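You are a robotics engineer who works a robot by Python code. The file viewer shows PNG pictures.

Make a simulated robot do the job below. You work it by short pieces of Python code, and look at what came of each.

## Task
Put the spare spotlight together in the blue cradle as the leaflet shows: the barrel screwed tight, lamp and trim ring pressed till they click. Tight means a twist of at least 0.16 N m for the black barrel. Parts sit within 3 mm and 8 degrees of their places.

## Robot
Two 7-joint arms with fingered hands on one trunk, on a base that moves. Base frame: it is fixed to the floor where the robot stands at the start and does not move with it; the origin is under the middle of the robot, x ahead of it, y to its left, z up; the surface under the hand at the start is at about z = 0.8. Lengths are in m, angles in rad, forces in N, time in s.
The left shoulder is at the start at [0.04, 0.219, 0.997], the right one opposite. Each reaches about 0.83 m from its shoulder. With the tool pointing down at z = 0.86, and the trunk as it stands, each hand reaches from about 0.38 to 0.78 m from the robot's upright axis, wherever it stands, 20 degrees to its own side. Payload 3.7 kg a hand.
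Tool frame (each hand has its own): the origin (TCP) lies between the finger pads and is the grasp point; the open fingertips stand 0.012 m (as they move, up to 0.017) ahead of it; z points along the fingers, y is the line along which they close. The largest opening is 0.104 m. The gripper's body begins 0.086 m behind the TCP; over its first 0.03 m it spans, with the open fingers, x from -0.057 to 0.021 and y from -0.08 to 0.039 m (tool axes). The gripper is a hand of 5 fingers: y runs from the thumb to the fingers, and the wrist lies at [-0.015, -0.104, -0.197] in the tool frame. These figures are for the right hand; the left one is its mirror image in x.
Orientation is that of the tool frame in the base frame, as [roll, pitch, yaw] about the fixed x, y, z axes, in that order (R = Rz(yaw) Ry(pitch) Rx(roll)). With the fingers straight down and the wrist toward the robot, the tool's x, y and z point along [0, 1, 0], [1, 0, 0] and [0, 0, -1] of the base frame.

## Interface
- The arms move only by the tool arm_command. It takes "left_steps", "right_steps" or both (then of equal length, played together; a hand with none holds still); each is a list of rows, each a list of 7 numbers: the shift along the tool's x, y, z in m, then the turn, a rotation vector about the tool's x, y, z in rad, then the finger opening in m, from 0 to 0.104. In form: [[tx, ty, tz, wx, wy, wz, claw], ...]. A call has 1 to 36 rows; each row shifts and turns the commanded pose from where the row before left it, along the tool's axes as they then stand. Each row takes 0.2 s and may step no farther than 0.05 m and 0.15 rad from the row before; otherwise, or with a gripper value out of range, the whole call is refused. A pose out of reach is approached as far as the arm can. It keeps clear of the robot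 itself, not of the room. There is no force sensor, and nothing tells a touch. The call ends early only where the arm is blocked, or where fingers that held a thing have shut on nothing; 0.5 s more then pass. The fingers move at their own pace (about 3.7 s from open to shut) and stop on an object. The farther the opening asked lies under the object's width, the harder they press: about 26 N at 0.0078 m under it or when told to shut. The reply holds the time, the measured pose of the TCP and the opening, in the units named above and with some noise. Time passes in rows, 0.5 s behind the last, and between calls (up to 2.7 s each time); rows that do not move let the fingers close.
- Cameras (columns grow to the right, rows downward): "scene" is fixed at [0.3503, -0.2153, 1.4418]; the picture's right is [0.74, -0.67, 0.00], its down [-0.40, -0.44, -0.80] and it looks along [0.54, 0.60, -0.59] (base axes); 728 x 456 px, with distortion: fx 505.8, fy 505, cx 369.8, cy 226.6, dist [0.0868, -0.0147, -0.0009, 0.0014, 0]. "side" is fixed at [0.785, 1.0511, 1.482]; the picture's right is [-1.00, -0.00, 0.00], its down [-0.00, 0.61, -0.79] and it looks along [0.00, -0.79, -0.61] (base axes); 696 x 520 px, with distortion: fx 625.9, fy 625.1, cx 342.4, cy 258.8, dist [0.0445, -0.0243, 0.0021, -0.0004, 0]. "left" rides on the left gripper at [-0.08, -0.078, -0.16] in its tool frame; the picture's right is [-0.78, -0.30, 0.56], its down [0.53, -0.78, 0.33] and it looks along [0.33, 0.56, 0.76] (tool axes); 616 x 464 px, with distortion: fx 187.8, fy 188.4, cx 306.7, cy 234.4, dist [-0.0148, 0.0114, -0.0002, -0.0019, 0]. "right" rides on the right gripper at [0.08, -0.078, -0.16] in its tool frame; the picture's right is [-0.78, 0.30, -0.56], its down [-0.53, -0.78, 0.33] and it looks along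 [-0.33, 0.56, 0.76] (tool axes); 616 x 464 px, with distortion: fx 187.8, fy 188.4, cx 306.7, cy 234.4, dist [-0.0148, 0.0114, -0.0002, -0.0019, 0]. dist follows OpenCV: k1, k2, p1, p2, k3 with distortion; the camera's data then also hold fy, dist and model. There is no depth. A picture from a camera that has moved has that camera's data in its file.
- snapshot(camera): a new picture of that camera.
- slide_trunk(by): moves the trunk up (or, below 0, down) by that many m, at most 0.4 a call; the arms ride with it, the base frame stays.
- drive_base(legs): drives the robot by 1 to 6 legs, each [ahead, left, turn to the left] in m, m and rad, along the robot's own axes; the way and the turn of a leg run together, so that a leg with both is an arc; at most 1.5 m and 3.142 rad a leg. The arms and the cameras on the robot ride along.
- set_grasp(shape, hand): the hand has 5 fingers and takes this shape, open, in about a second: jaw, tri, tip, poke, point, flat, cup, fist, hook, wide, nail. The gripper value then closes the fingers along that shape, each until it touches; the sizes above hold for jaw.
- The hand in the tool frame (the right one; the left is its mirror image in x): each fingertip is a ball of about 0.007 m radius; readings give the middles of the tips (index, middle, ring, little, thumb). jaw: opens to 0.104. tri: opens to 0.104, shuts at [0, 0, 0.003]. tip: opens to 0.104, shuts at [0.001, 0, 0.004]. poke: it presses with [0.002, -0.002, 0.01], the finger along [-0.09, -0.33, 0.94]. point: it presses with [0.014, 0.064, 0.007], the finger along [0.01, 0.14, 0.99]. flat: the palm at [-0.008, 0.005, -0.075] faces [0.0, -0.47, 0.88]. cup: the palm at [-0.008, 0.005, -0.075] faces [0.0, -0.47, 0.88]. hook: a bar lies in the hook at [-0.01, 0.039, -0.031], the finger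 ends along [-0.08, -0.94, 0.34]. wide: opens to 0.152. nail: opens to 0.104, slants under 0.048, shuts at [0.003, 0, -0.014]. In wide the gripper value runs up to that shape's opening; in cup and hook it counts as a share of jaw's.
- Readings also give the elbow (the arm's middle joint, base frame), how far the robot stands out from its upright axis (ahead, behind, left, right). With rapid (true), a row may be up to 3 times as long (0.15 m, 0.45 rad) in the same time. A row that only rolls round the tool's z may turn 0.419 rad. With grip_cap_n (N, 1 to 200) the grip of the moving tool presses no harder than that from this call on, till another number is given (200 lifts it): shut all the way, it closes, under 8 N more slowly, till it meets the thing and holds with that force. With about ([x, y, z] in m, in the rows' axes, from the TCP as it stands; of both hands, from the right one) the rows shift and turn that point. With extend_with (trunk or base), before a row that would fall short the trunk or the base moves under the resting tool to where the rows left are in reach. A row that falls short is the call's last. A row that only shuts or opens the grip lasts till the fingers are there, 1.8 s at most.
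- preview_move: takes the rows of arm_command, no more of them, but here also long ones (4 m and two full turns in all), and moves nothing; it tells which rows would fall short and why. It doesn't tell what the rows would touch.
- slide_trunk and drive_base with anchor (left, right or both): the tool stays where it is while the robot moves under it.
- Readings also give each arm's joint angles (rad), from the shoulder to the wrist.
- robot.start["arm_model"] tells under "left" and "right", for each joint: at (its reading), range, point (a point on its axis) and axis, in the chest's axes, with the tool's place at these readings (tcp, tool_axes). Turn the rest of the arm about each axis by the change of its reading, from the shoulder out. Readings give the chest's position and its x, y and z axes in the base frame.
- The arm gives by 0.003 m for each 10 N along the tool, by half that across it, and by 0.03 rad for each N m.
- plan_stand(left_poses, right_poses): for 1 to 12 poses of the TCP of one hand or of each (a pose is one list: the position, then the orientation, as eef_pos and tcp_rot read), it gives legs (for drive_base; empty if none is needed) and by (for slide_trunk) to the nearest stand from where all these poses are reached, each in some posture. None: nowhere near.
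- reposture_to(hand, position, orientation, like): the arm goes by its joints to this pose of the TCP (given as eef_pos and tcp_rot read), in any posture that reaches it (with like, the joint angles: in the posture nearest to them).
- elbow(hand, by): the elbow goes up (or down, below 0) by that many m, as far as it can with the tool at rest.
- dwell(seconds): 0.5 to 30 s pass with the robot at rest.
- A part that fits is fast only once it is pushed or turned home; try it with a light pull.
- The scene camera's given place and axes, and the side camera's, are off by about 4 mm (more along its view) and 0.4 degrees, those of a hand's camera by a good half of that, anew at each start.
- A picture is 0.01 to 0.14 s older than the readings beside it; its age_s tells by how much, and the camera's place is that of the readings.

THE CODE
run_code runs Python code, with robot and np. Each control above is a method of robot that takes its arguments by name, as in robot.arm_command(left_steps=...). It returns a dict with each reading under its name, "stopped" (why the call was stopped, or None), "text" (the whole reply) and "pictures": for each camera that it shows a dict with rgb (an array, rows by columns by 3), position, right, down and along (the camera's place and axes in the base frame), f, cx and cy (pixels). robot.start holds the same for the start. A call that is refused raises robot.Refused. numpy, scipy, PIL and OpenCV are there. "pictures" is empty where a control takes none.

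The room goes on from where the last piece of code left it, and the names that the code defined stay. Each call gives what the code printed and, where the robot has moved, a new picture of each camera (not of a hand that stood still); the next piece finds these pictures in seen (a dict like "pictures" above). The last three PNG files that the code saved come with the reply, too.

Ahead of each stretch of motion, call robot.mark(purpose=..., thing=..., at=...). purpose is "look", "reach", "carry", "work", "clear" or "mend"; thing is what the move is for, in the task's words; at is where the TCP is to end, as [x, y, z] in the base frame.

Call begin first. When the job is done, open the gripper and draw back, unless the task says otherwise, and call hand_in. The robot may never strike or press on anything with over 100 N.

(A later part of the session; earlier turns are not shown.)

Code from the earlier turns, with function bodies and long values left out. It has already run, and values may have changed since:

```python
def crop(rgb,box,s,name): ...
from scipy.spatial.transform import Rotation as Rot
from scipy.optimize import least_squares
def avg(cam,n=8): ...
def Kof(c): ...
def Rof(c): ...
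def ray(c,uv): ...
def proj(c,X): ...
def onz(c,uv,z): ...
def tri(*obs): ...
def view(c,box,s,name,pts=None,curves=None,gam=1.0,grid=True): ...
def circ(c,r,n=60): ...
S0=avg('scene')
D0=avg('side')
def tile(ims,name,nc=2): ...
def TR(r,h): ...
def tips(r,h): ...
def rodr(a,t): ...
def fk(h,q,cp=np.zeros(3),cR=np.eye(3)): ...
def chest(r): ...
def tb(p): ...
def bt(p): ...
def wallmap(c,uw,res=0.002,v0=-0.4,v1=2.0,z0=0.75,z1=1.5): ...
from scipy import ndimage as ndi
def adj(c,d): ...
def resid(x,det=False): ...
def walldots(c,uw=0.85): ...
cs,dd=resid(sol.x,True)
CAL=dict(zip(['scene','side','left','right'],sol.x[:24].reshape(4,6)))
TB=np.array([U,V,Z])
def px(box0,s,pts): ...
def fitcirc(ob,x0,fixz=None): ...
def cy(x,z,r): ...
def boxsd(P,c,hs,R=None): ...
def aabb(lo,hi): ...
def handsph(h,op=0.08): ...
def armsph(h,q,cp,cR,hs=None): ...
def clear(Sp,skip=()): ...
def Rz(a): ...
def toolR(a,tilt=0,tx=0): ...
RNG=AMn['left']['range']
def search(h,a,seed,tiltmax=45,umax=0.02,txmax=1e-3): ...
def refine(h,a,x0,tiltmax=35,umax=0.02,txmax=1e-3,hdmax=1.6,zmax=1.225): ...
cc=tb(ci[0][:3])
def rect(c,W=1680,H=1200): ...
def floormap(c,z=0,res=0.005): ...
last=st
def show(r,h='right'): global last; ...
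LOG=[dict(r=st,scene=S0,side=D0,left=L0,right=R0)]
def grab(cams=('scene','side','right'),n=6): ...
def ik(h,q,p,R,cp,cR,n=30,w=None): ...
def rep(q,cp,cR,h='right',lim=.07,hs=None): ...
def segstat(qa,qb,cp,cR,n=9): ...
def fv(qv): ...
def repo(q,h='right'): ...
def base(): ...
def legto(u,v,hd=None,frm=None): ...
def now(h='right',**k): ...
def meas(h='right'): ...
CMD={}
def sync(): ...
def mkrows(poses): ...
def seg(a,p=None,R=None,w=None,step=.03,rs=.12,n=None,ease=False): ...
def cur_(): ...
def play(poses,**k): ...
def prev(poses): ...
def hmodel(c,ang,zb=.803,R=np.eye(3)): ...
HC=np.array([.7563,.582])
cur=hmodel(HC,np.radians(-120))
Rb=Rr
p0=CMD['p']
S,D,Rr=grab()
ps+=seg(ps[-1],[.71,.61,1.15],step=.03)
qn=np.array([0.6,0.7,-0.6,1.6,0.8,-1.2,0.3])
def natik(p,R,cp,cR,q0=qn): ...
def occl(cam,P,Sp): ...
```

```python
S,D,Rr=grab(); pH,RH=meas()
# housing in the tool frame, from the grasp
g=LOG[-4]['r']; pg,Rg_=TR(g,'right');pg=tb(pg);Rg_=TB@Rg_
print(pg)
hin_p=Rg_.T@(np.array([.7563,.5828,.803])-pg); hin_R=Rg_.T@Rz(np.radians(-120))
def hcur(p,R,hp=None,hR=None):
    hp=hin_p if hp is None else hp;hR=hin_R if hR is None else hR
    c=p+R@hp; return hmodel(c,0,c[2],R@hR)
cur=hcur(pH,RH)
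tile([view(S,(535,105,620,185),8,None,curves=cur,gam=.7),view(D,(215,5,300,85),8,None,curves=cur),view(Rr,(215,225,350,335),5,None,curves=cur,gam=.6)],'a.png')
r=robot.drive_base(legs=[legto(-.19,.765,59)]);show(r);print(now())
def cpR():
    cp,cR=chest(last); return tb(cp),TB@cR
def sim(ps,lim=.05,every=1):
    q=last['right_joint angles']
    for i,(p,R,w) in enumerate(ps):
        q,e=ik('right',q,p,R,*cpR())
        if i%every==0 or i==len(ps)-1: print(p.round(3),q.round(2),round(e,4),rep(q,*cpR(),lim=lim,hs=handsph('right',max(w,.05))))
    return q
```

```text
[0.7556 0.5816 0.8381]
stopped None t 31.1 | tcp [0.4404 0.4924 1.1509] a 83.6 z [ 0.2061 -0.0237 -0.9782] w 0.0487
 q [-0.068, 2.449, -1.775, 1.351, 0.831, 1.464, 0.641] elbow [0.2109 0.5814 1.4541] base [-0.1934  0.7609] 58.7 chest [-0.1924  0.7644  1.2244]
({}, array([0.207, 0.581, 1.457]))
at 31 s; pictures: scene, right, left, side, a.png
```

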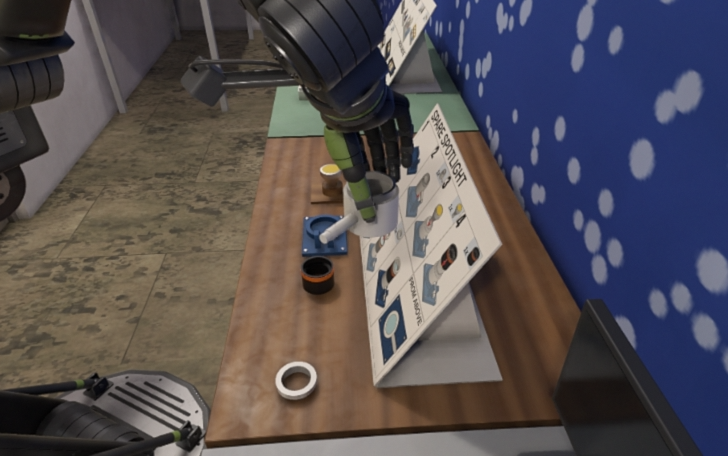

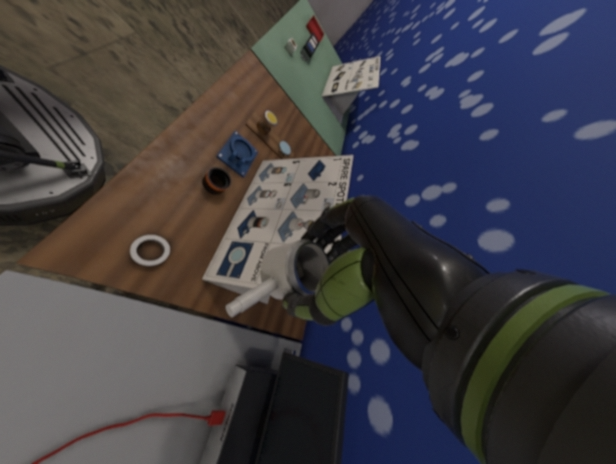

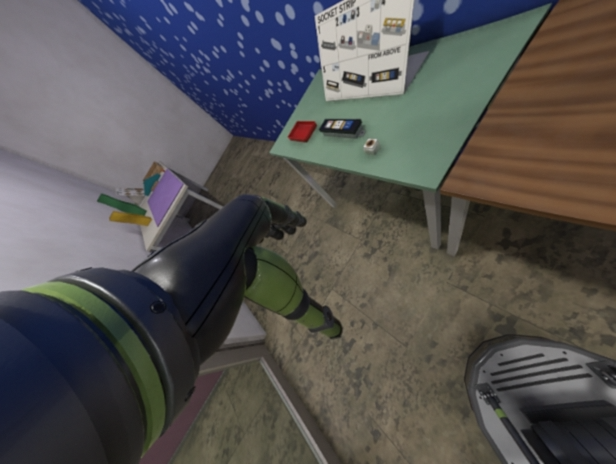

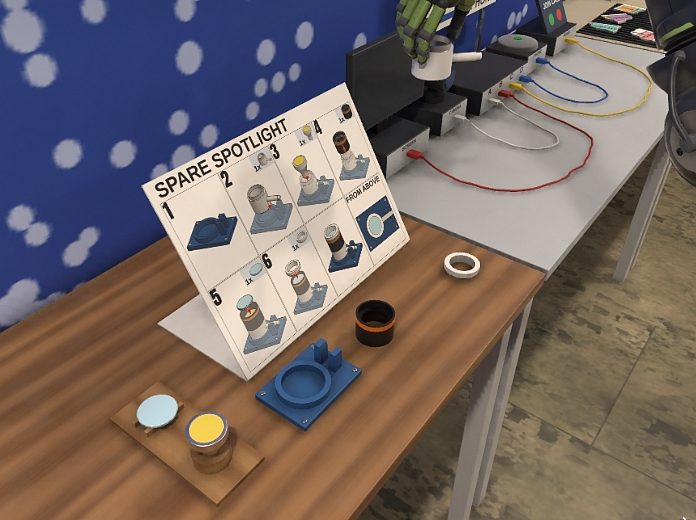

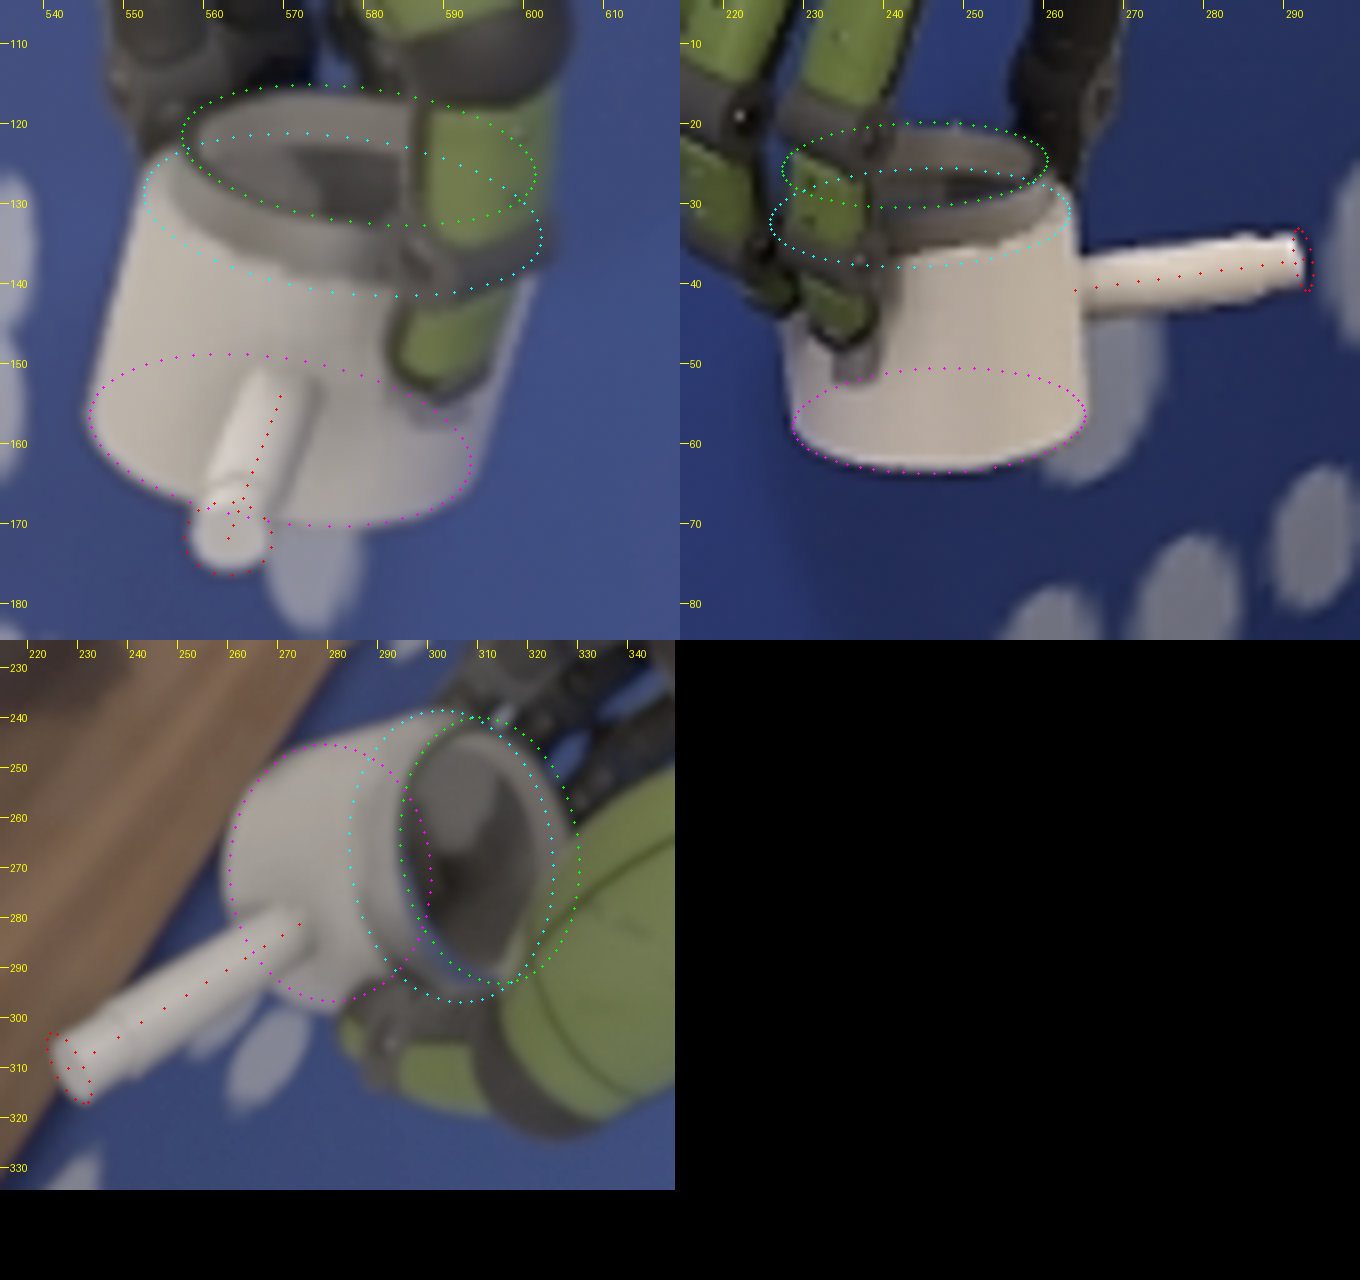

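```python
S,D,Rr=grab(); sync()
def bez(a,ctrl,p,R=None,w=None,step=.04,rs=.12,rfin=.85,rstart=0.,endstep=.008,startstep=.015):
    p0,R0,w0=a;R=R0 if R is None else R;w=w0 if w is None else w
    P=np.array([p0,*ctrl,p],float);from math import comb;n=len(P)-1;t=np.linspace(0,1,400)[:,None]
    C=sum(comb(n,i)*t**i*(1-t)**(n-i)*P[i] for i in range(n+1)); s=np.r_[0,np.cumsum(np.linalg.norm(np.diff(C,axis=0),axis=1))];Lh=s[-1]
    rv=R if np.ndim(R)==1 else Rot.from_matrix(R0.T@R).as_rotvec()
    for N in range(2,60):
        k=np.arange(N);v=np.minimum(np.minimum(step,startstep+.012*k),endstep+.009*k[::-1])
        ph=np.clip((np.arange(1,N+1)/N-rstart)/(rfin-rstart),0,1)
        if v.sum()>=Lh and np.diff(np.r_[0,ph]).max()*np.linalg.norm(rv)<=rs: break
    ss=np.cumsum(v)/v.sum()*Lh
    return [(np.array([np.interp(x,s,C[:,j]) for j in range(3)]),R0@Rot.from_rotvec(rv*f).as_matrix(),w) for x,f in zip(ss,ph)]
CC=cc[:2].copy()
def toolfor(c,Robj,ip,iR):
    R=Robj@iR.T; return np.array(c)-R@ip,R
pT,RT=toolfor([*CC,.838],Rz(-np.pi/2),hin_p,hin_R); print(pT)
ps=bez(cur_(),[pT+[0,0,.17]],pT,RT); print(len(ps)); prev(ps); sim(ps,every=2)
```

```text
[0.3764 0.8871 0.8731]
16
every row is in reach
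[0.438 0.506 1.147] [-0.09  2.46 -1.73  1.38  0.82  1.45  0.61] 0.0 ({}, array([0.208, 0.588, 1.458]))
[0.428 0.568 1.129] [-0.17  2.53 -1.58  1.56  0.82  1.36  0.53] 0.0 ({}, array([0.205, 0.616, 1.471]))
[0.416 0.641 1.103] [ 0.08  2.54 -1.31  1.73  0.5   1.05  0.73] 0.0 ({}, array([0.175, 0.569, 1.475]))
[0.405 0.712 1.072] [-0.    2.5  -1.11  1.83  0.51  0.9   0.72] 0.0 ({}, array([0.194, 0.585, 1.468]))
[0.394 0.78  1.033] [-0.13  2.42 -0.89  1.87  0.52  0.76  0.7 ] 0.0 ({}, array([0.226, 0.604, 1.449]))
[0.384 0.839 0.984] [-0.34  2.3  -0.62  1.84  0.49  0.63  0.69] 0.0 ({}, array([0.266, 0.628, 1.412]))
[0.378 0.878 0.922] [-0.64  2.2  -0.34  1.74  0.44  0.56  0.65] 0.0 ({}, array([0.302, 0.654, 1.359]))
[0.376 0.887 0.881] [-0.84  2.14 -0.17  1.66  0.43  0.54  0.6 ] 0.0 ({}, array([0.316, 0.663, 1.323]))
[0.376 0.887 0.873] [-0.88  2.13 -0.15  1.65  0.43  0.53  0.59] 0.0 ({}, array([0.319, 0.664, 1.316]))
at 31 s; pictures: scene, side
```

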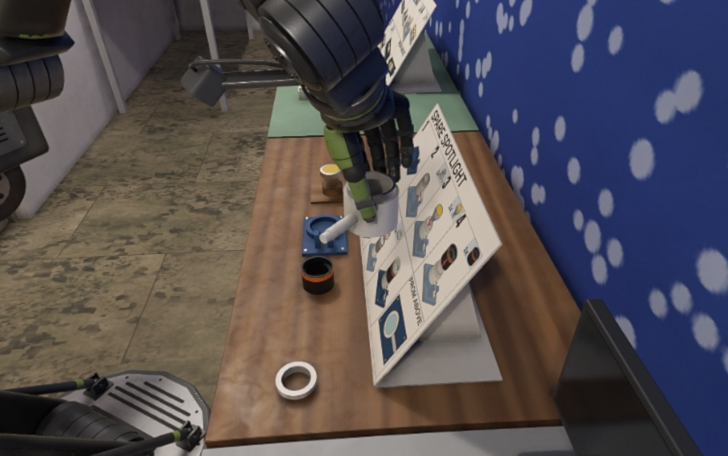

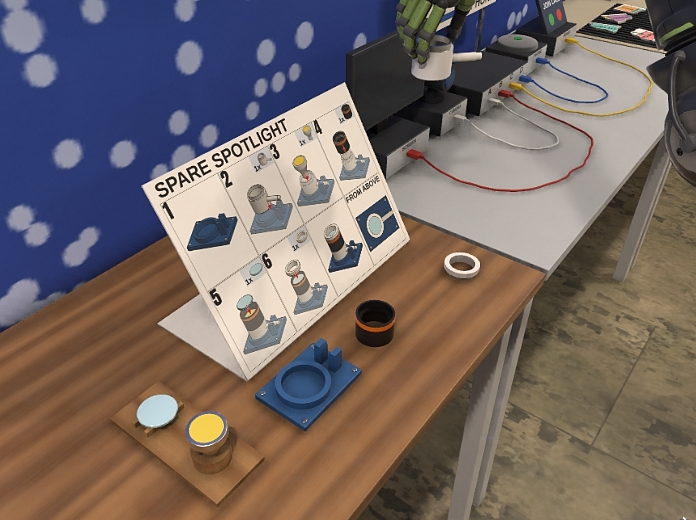

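```python
r=play(ps)
S,D,Rr=grab()
def cradle(): 
    posts=np.array([[s*a,b,.8468] for s in(1,-1) for a in(.0102,.0185) for b in(-.047,-.062)])+[*CC,0]
    return [bt(np.r_[circ([*CC,.8246],.0297),circ([*CC,.8246],.0378),posts,tb([dd[k][0] for k in('s1','s2','s3','s4')])])]
def around(c,P,half,s,curves=None,gam=.7,pts=None):
    x,y=proj(c,bt(P)); return view(c,(x-half,y-half,x+half,y+half),s,None,curves=curves,gam=gam,pts=pts)
cur=hcur(*meas())+cradle();Pc=[CC[0],CC[1]-.015,.85]
around(D,Pc,65,8,cur).save('a.png');around(S,Pc,45,11,cur).save('b.png');around(Rr,Pc,80,7,cur).save('c.png')
```

```text
stopped None t 34.8 | tcp [0.3802 0.8857 0.8726] a 126.0 z [ 0.1682  0.1214 -0.9782] w 0.0488
 q [-0.833, 2.072, -0.131, 1.665, 0.286, 0.504, 0.695] elbow [0.3217 0.6427 1.3129] base [-0.1934  0.761 ] 58.7 chest [-0.1871  0.7653  1.2247]
 meas-cmd mm [ 3.8 -1.3 -0.5] deg [ 0.06 -0.1  -0.27] ({'leaf': ('thumb', 0.057), 'table': ('fing', 0.059)}, array([0.324, 0.646, 1.311]))
["right joints allow a turn about the tool's z of: [3.491, -4.189]"]
at 35 s; pictures: scene, right, side, a.png, b.png, c.png
```

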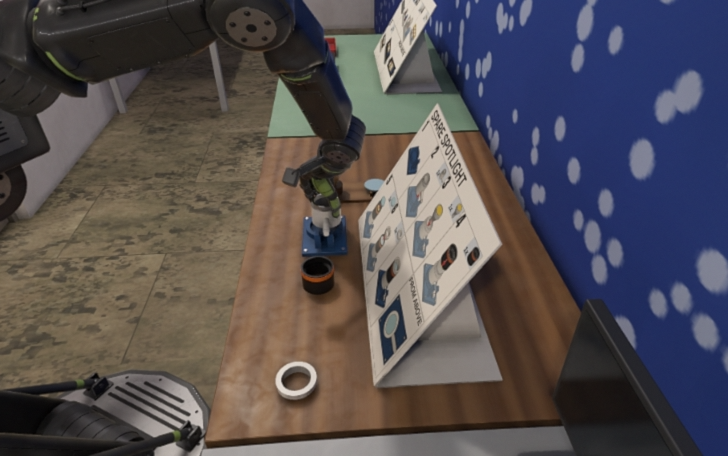

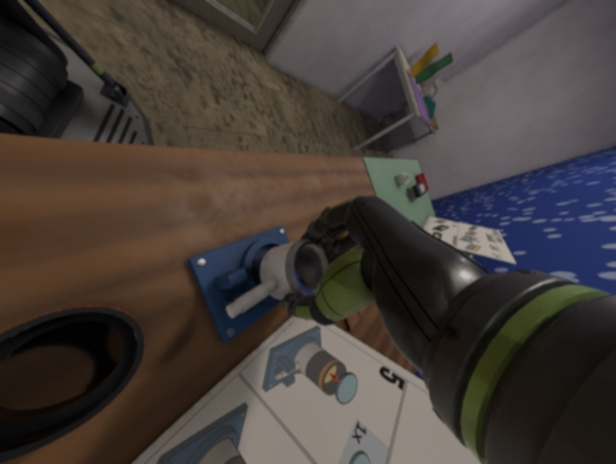

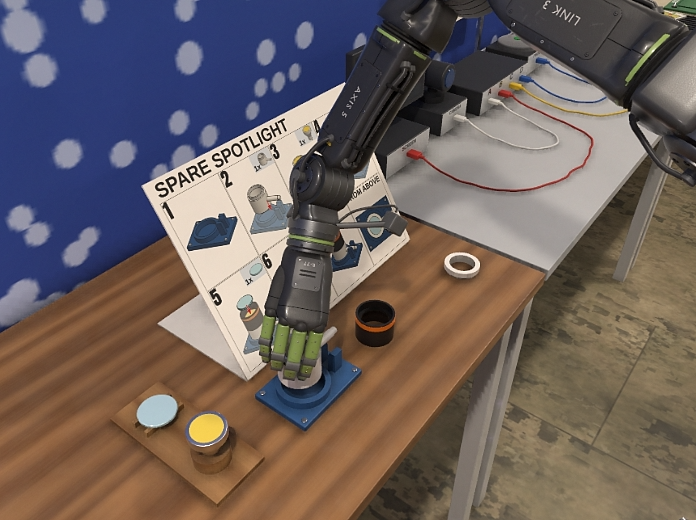

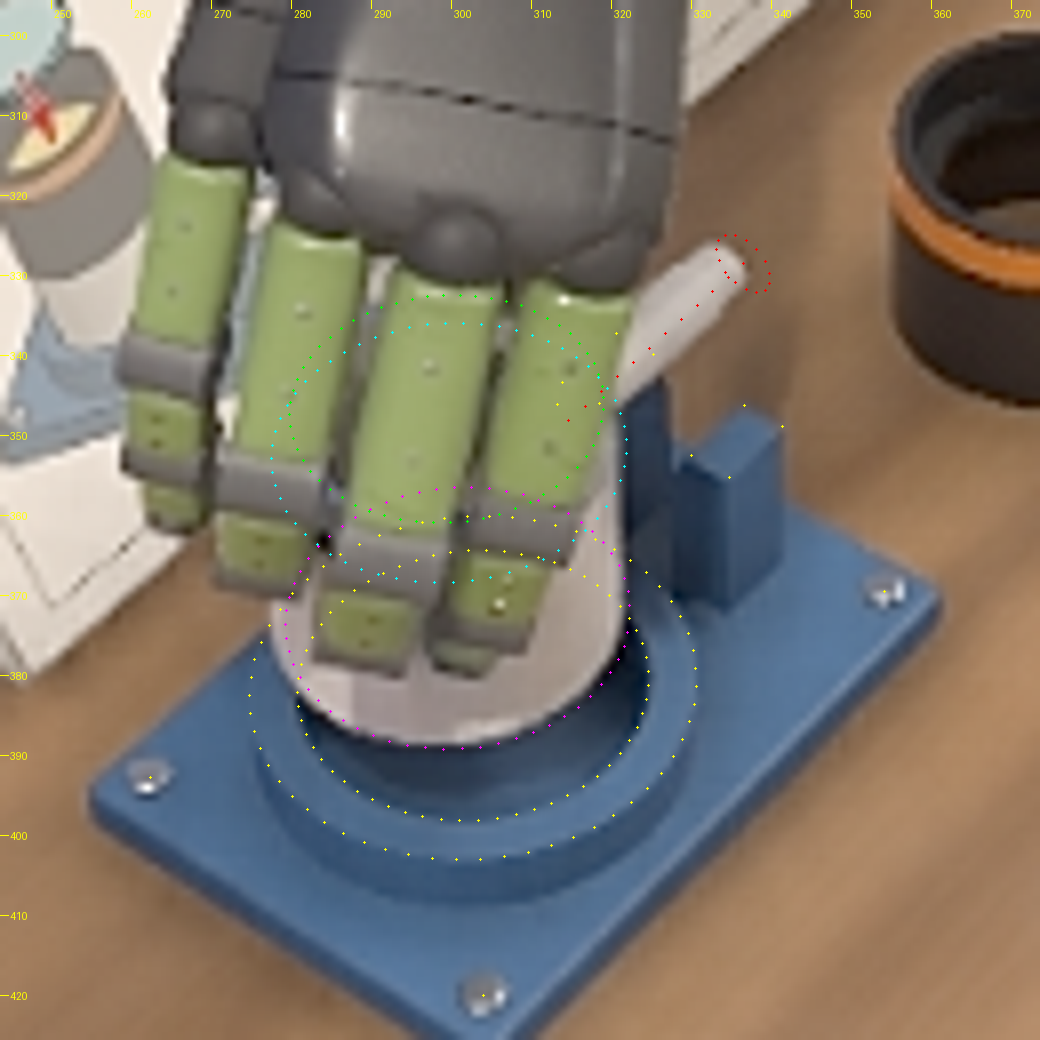

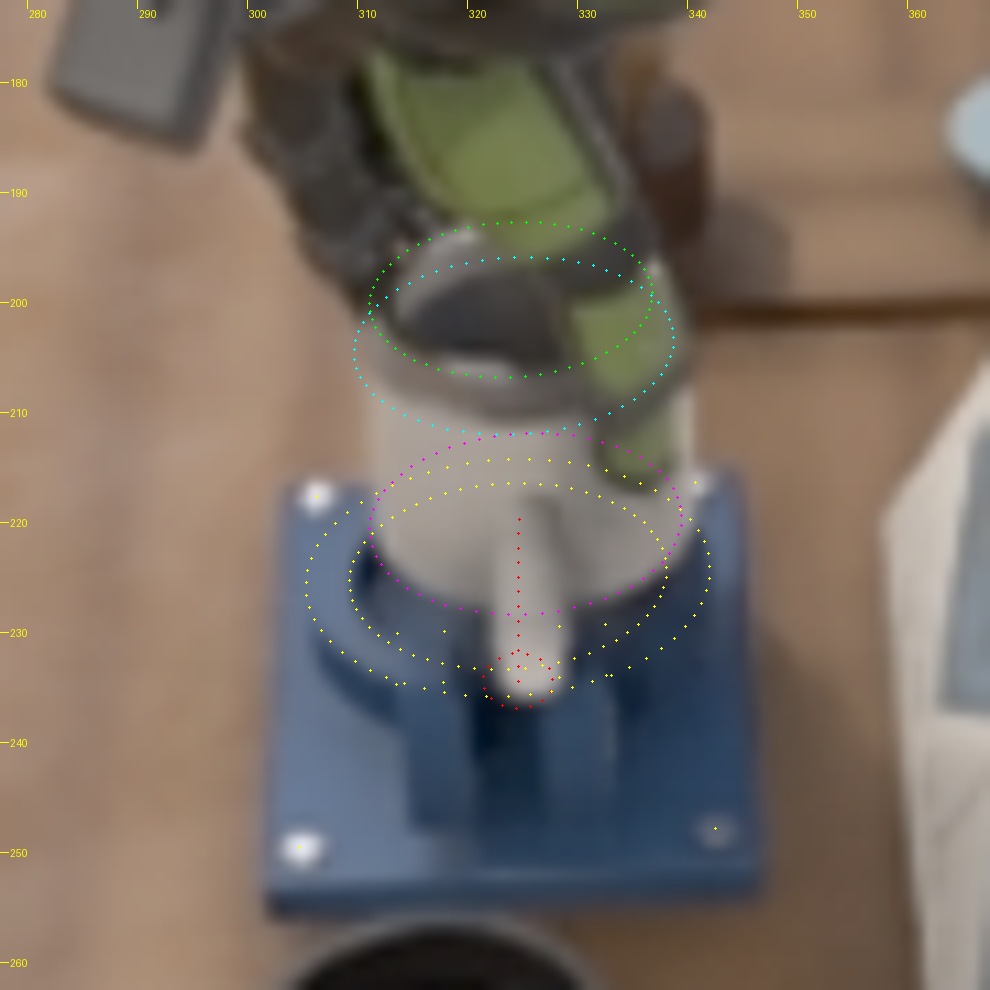

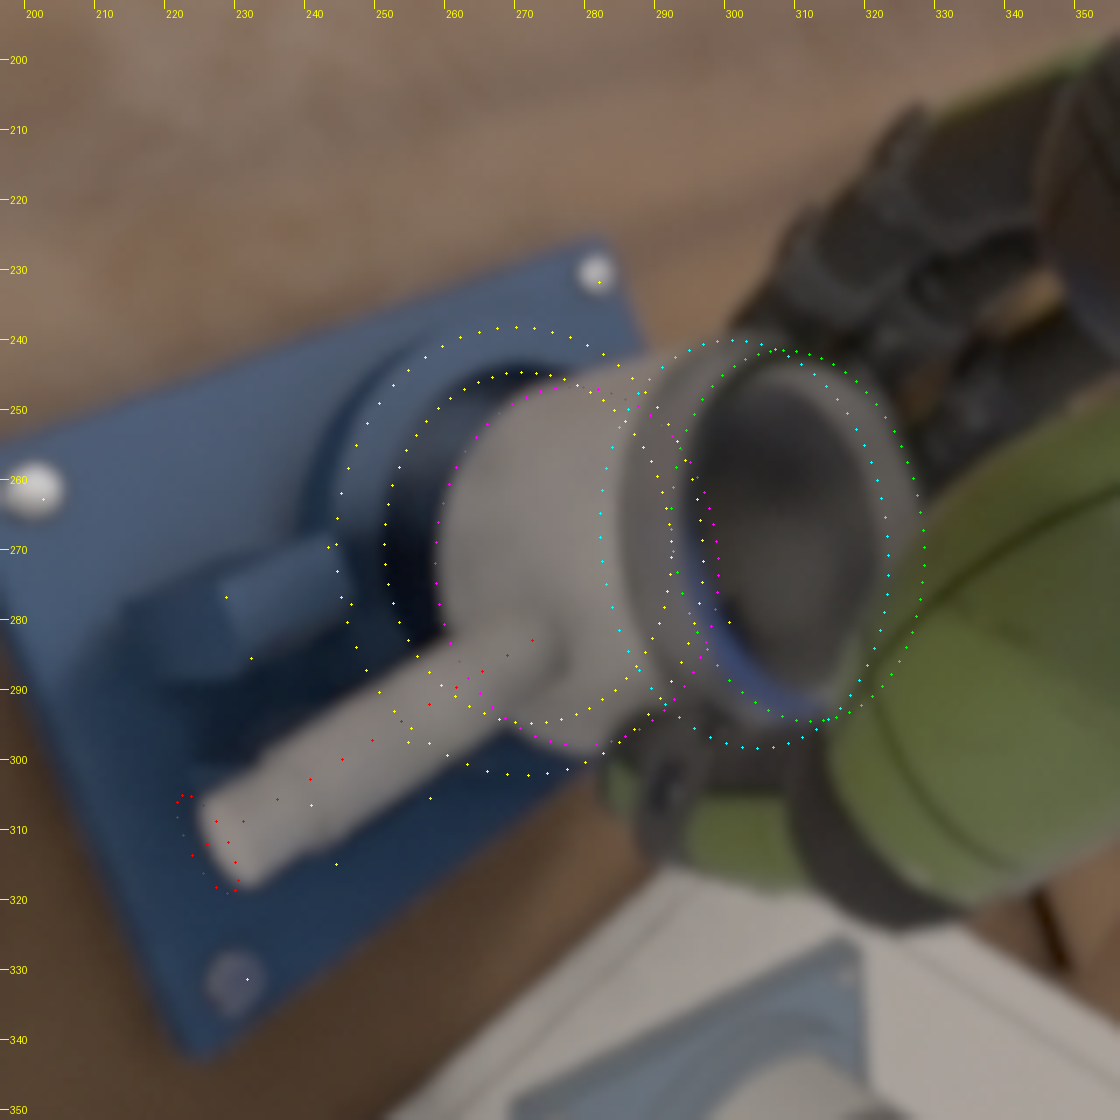

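```python
def edges(c,P,T,rng=2.5,pol=0,ch=None):
    # P: table-frame points, T: tangents. returns image edge points, normals, strength
    p=proj(c,bt(P));t=proj(c,bt(P+T*1e-4))-p;t/=np.linalg.norm(t,axis=1)[:,None];n=np.c_[-t[:,1],t[:,0]]
    if 'spl' not in c: c['spl']=[ndi.spline_filter(c['rgb'][...,k].astype(float)) for k in range(3)]
    s=np.arange(-rng-.5,rng+.51,.1);pr=0
    for o in(-.6,0,.6):
        q=p[:,None]+n[:,None]*s[None,:,None]+t[:,None]*o
        pr=pr+np.stack([ndi.map_coordinates(c['spl'][k],[q[...,1],q[...,0]],prefilter=False,mode='nearest') for k in range(3)],-1)/3
    g=pr[:,10:]-pr[:,:-10]
    g=np.linalg.norm(g,axis=2) if ch is None and pol==0 else (g@(np.ones(3)/1.7 if ch is None else np.array(ch)))*(pol or 1)
    k=g.argmax(1);stg=g.max(1)*((k>0)&(k<g.shape[1]-1))
    return p+n*s[5:-5][k][:,None],n,stg
def arc(c,r,a0=0,a1=360,R=np.eye(3),d=5):
    a=np.radians(np.arange(a0,a1,d));z=0*a
    return np.array(c)+np.c_[np.cos(a),np.sin(a),z]@R.T*r,np.c_[-np.sin(a),np.cos(a),z]@R.T
def azi(cam,P): d=tb(cam['position'])[:2]-np.array(P)[:2]; return np.degrees(np.arctan2(d[1],d[0]))
def silh(cam,A,B,r,side,n=10):
    A=np.array(A,float);B=np.array(B,float);d=(B-A)/np.linalg.norm(B-A);o=tb(cam['position'])-A;o-=d*(o@d);Lo=np.linalg.norm(o);o/=Lo;m=np.cross(d,o)*side
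    off=r*(o*r/Lo+m*np.sqrt(1-(r/Lo)**2)); return A+off+np.linspace(0,1,n)[:,None]*(B-A),np.tile(d*side,(n,1))
def efit(model,x0,prior=None,rngs=(2.5,1.5,1.2),thr=6,name=None,half=None):
    x=np.array(x0,float)
    for rg in rngs:
        E=[edges(m[0],*m[1],rg,*m[2:]) for m in model(x)]
        def f(x):
            r=[np.sum((proj(m[0],bt(m[1][0]))-e)*n,1)[s>thr] for m,(e,n,s) in zip(model(x),E)]
            if prior is not None: r+=[(x-x0)/np.array(prior)*.1]*9
            return np.concatenate(r)
        so=least_squares(f,x,loss='cauchy',f_scale=.3,x_scale='jac');x=so.x
    if name:
        ims=[];M=model(x)
        for cid in dict.fromkeys(id(m[0]) for m in M):
            idx=[i for i,m in enumerate(M) if id(m[0])==cid];c=M[idx[0]][0]
            pts=np.concatenate([E[i][0][E[i][2]>thr] for i in idx]);mid=(pts.max(0)+pts.min(0))/2;hf=int(np.ptp(pts,axis=0).max()/2+10)
            ims.append(view(c,(mid[0]-hf,mid[1]-hf,mid[0]+hf,mid[1]+hf),max(2,320//hf),None,pts=pts,curves=[bt(np.concatenate([M[i][1][0] for i in idx]))],gam=.7))
        tile(ims,name,min(3,len(ims)))
    return x,float(np.median(np.abs(so.fun)))
S00,D00=adj(S0,CAL['scene']),adj(D0,CAL['side'])
xc,e=efit(lambda x:[(D00,arc(x[:3],x[3],azi(D,CC)+100,azi(D,CC)+260)),(D00,arc(x[:3],x[4],azi(D,CC)-80,azi(D,CC)+80)),(D00,arc(x[:3],x[3],azi(D,CC)-70,azi(D,CC)+70)),(S00,arc(x[:3],x[3],-20,200)),(S00,arc(x[:3],x[4],-170,-130)),(S00,arc(x[:3],x[4],-50,-10))],[*CC,.8246,.0297,.0378],name='a.png');print(xc,e)
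def hm(x):
    c=x[:3];r=x[3];d=np.array([np.cos(x[4]),np.sin(x[4]),0]);s0=c+[0,0,.022]
    return [(D,arc(c,r,azi(D,c)-85,azi(D,c)+85)),(D,silh(D,c,c+[0,0,.025],r,1)),(D,silh(D,c,c+[0,0,.006],r,-1,3)),(S,arc(c,r,-175,-110)),(S,arc(c,r,-65,-5)),(S,silh(S,c+[0,0,.012],c+[0,0,.03],r,-1)),(S,silh(S,c+[0,0,.015],c+[0,0,.03],r,1))]+[(k,silh(k,s0+d*.05,s0+d*.066,x[5],s)) for k in(D,S) for s in(1,-1)]
p,R=meas();c0=p+R@hin_p
xh,e=efit(hm,[*(c0+[.0018,0,0]),.029,-np.pi/2,.0062],name='b.png');print(c0,xh,np.degrees(xh[4]),e)
```

```text
[0.3765 0.8884 0.8245 0.0299 0.0379] 0.09798162412037059
[0.3803 0.8871 0.8375] [ 0.3823  0.8877  0.8385  0.0296 -1.5788  0.0059] -90.45921364504 0.09541543865610005
at 35 s; pictures: a.png, b.png
```

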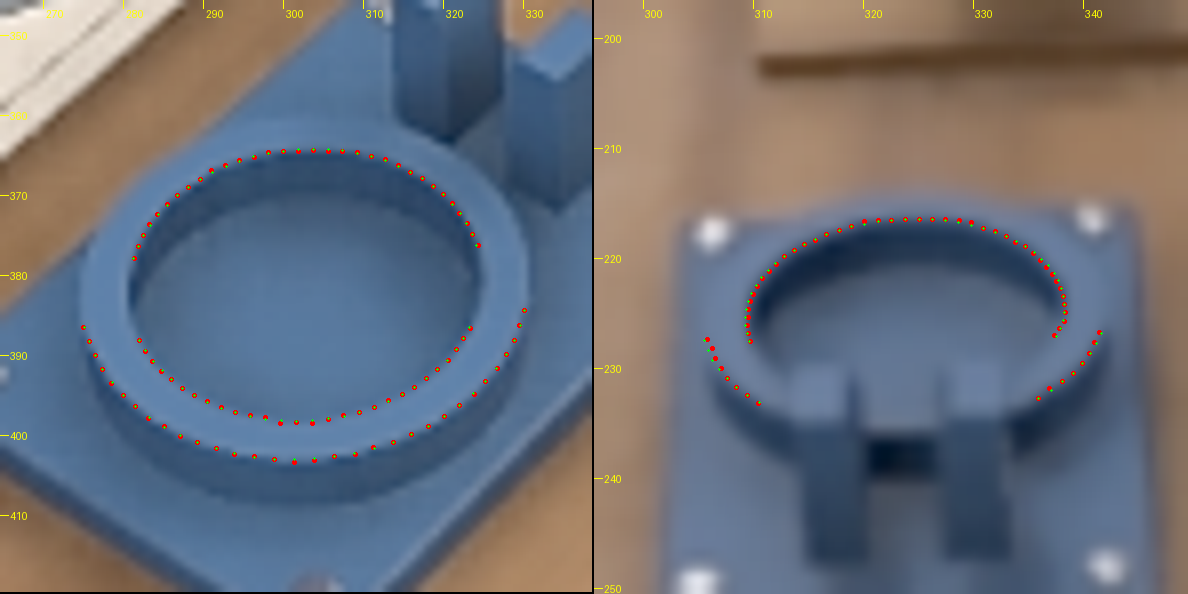

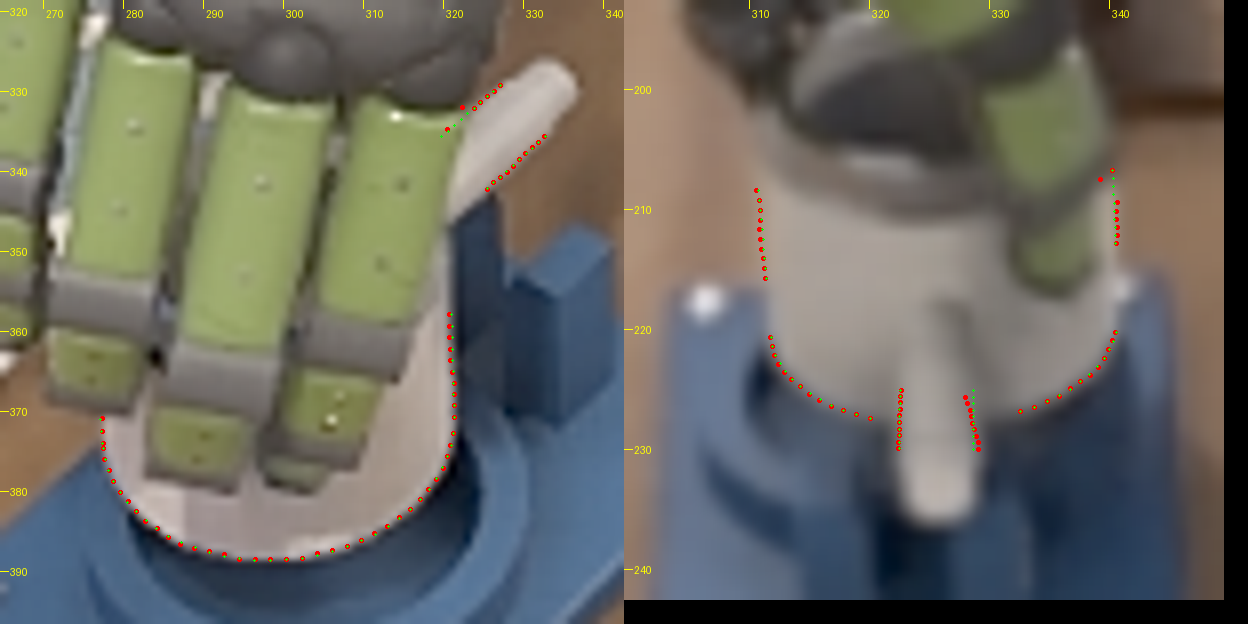

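```python
CC=xc[:2].copy()
d=np.r_[CC-xh[:2],0]
ps=seg(cur_(),CMD['p']+d+[0,0,-.004],Rz(np.radians(.3))@CMD['R'],n=1);ps+=seg(ps[-1],CMD['p']+d+[0,0,-.011],n=2)
r=play(ps);S,D,Rr=grab()
xh,e=efit(hm,[*CC,.8275,.0296,-np.pi/2,.0059],prior=[1,1,1,.0001,1,.0001],name='b.png');print(xh,(xh[:2]-CC)*1000,np.degrees(xh[4]),e)
around(Rr,Pc,80,7).save('c.png')
```

```text
stopped None t 35.8 | tcp [0.3746 0.8842 0.8622] a 126.4 z [ 0.1651  0.1224 -0.9787] w 0.0488
 q [-0.876, 2.056, -0.098, 1.669, 0.283, 0.485, 0.675] elbow [0.3243 0.6439 1.3048] base [-0.1934  0.761 ] 58.7 chest [-0.1869  0.7653  1.2247]
 meas-cmd mm [ 4.  -3.5  0.1] deg [ 0.05  0.03 -0.15] ({'leaf': ('thumb', 0.057), 'table': ('fing', 0.048)}, array([0.326, 0.646, 1.303]))
["right joints allow a turn about the tool's z of: [3.491, -4.189]"]
[ 0.376   0.8871  0.828   0.0296 -1.5692  0.0061] [-0.536  -1.2075] -89.90571536900183 0.08276220989947276
at 36 s; pictures: scene, right, side, b.png, c.png
```

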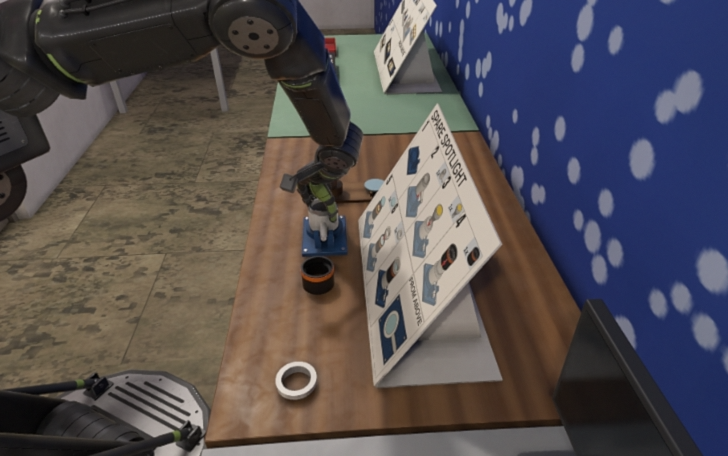

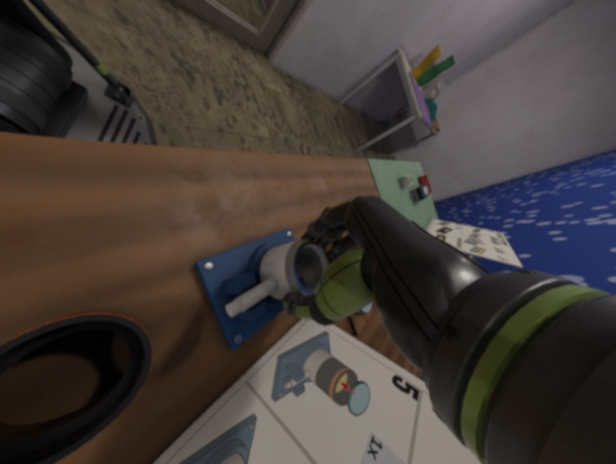

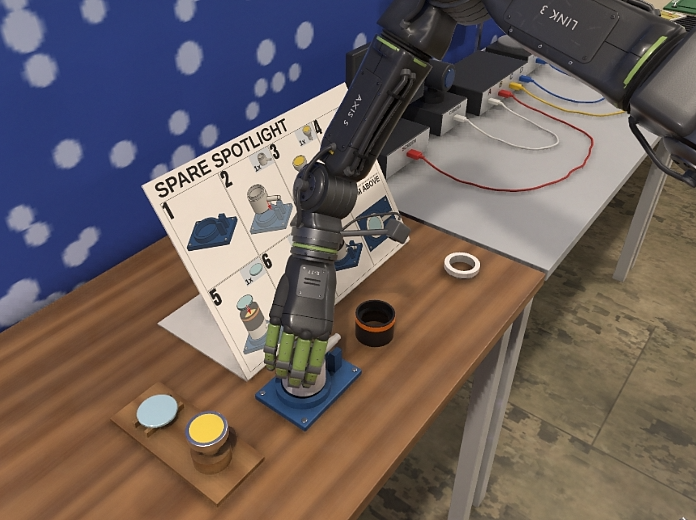

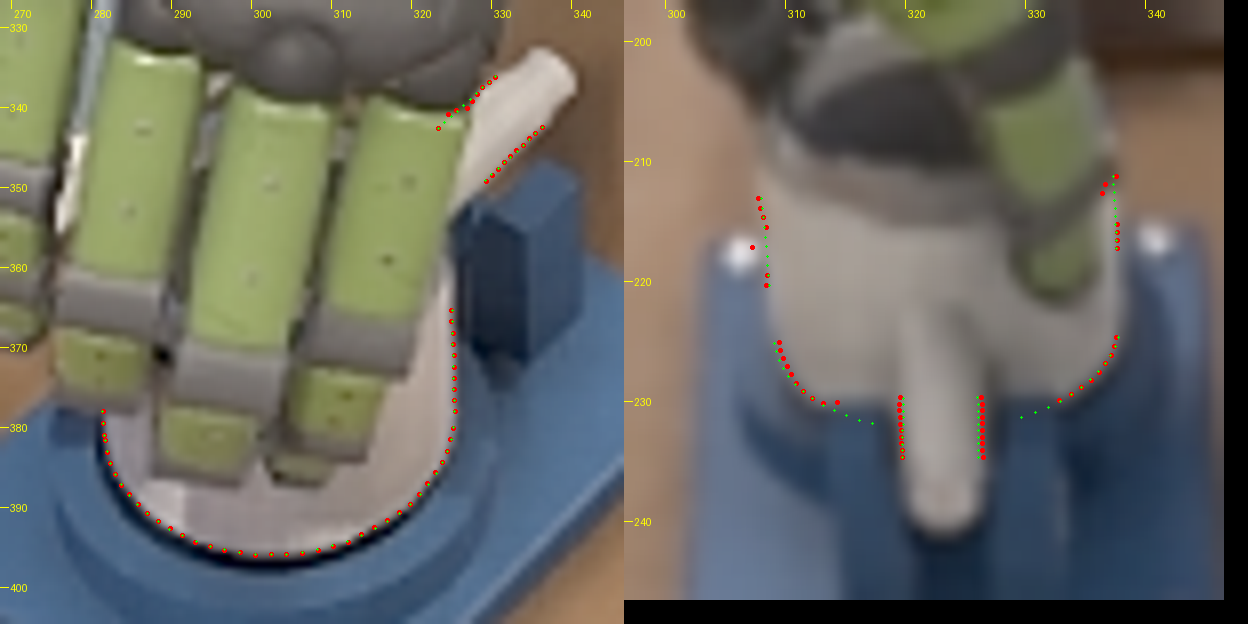

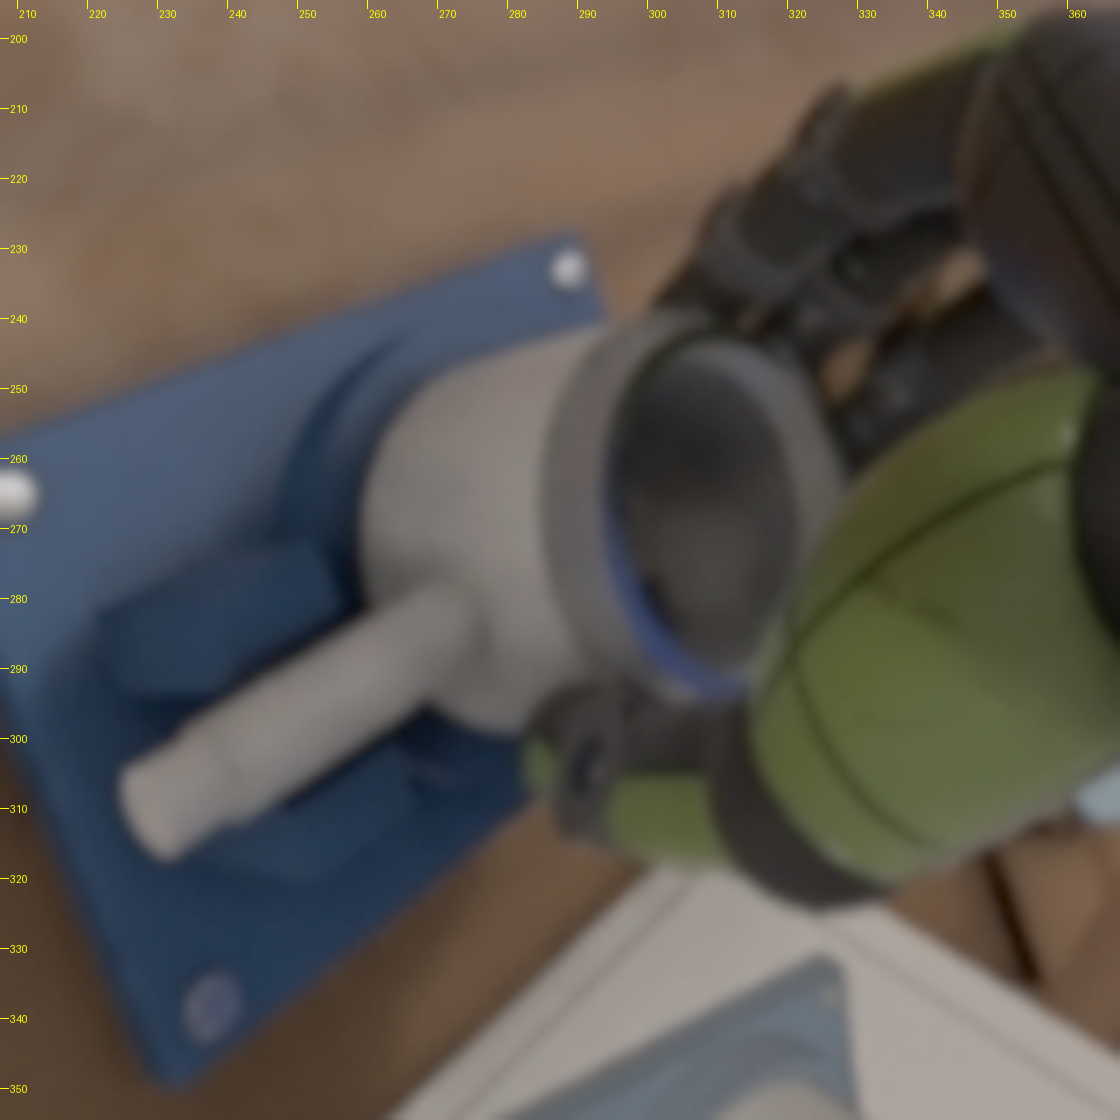

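```python
d=np.r_[CC-xh[:2],0]; z0=meas()[0][2]; Rb=Rr
ps=seg(cur_(),CMD['p']+d+[0,0,-.001],n=1);ps+=seg(ps[-1],CMD['p']+d+[0,0,-.008],n=3)
r=play(ps);S,D,Rr=grab()
print(meas()[0][2]-z0)
tile([view(Rb,(210,220,340,340),6,None,gam=.6),view(Rr,(210,220,340,340),6,None,gam=.6),around(D,Pc,50,7),around(S,Pc,35,10)],'a.png')
```

```text
stopped None t 36.8 | tcp [0.3745 0.886  0.8531] a 126.4 z [ 0.1658  0.1215 -0.9787] w 0.0488
 q [-0.932, 2.051, -0.052, 1.649, 0.288, 0.482, 0.665] elbow [0.3252 0.6458 1.2949] base [-0.1934  0.761 ] 58.7 chest [-0.187   0.7654  1.2246]
 meas-cmd mm [ 3.4 -2.8 -1. ] deg [-0.01 -0.01 -0.16] ({'leaf': ('thumb', 0.052), 'table': ('fing', 0.04)}, array([0.328, 0.649, 1.295]))
["right joints allow a turn about the tool's z of: [0.698, -1.222]"]
-0.009099999999999997
at 37 s; pictures: scene, right, side, a.png
```

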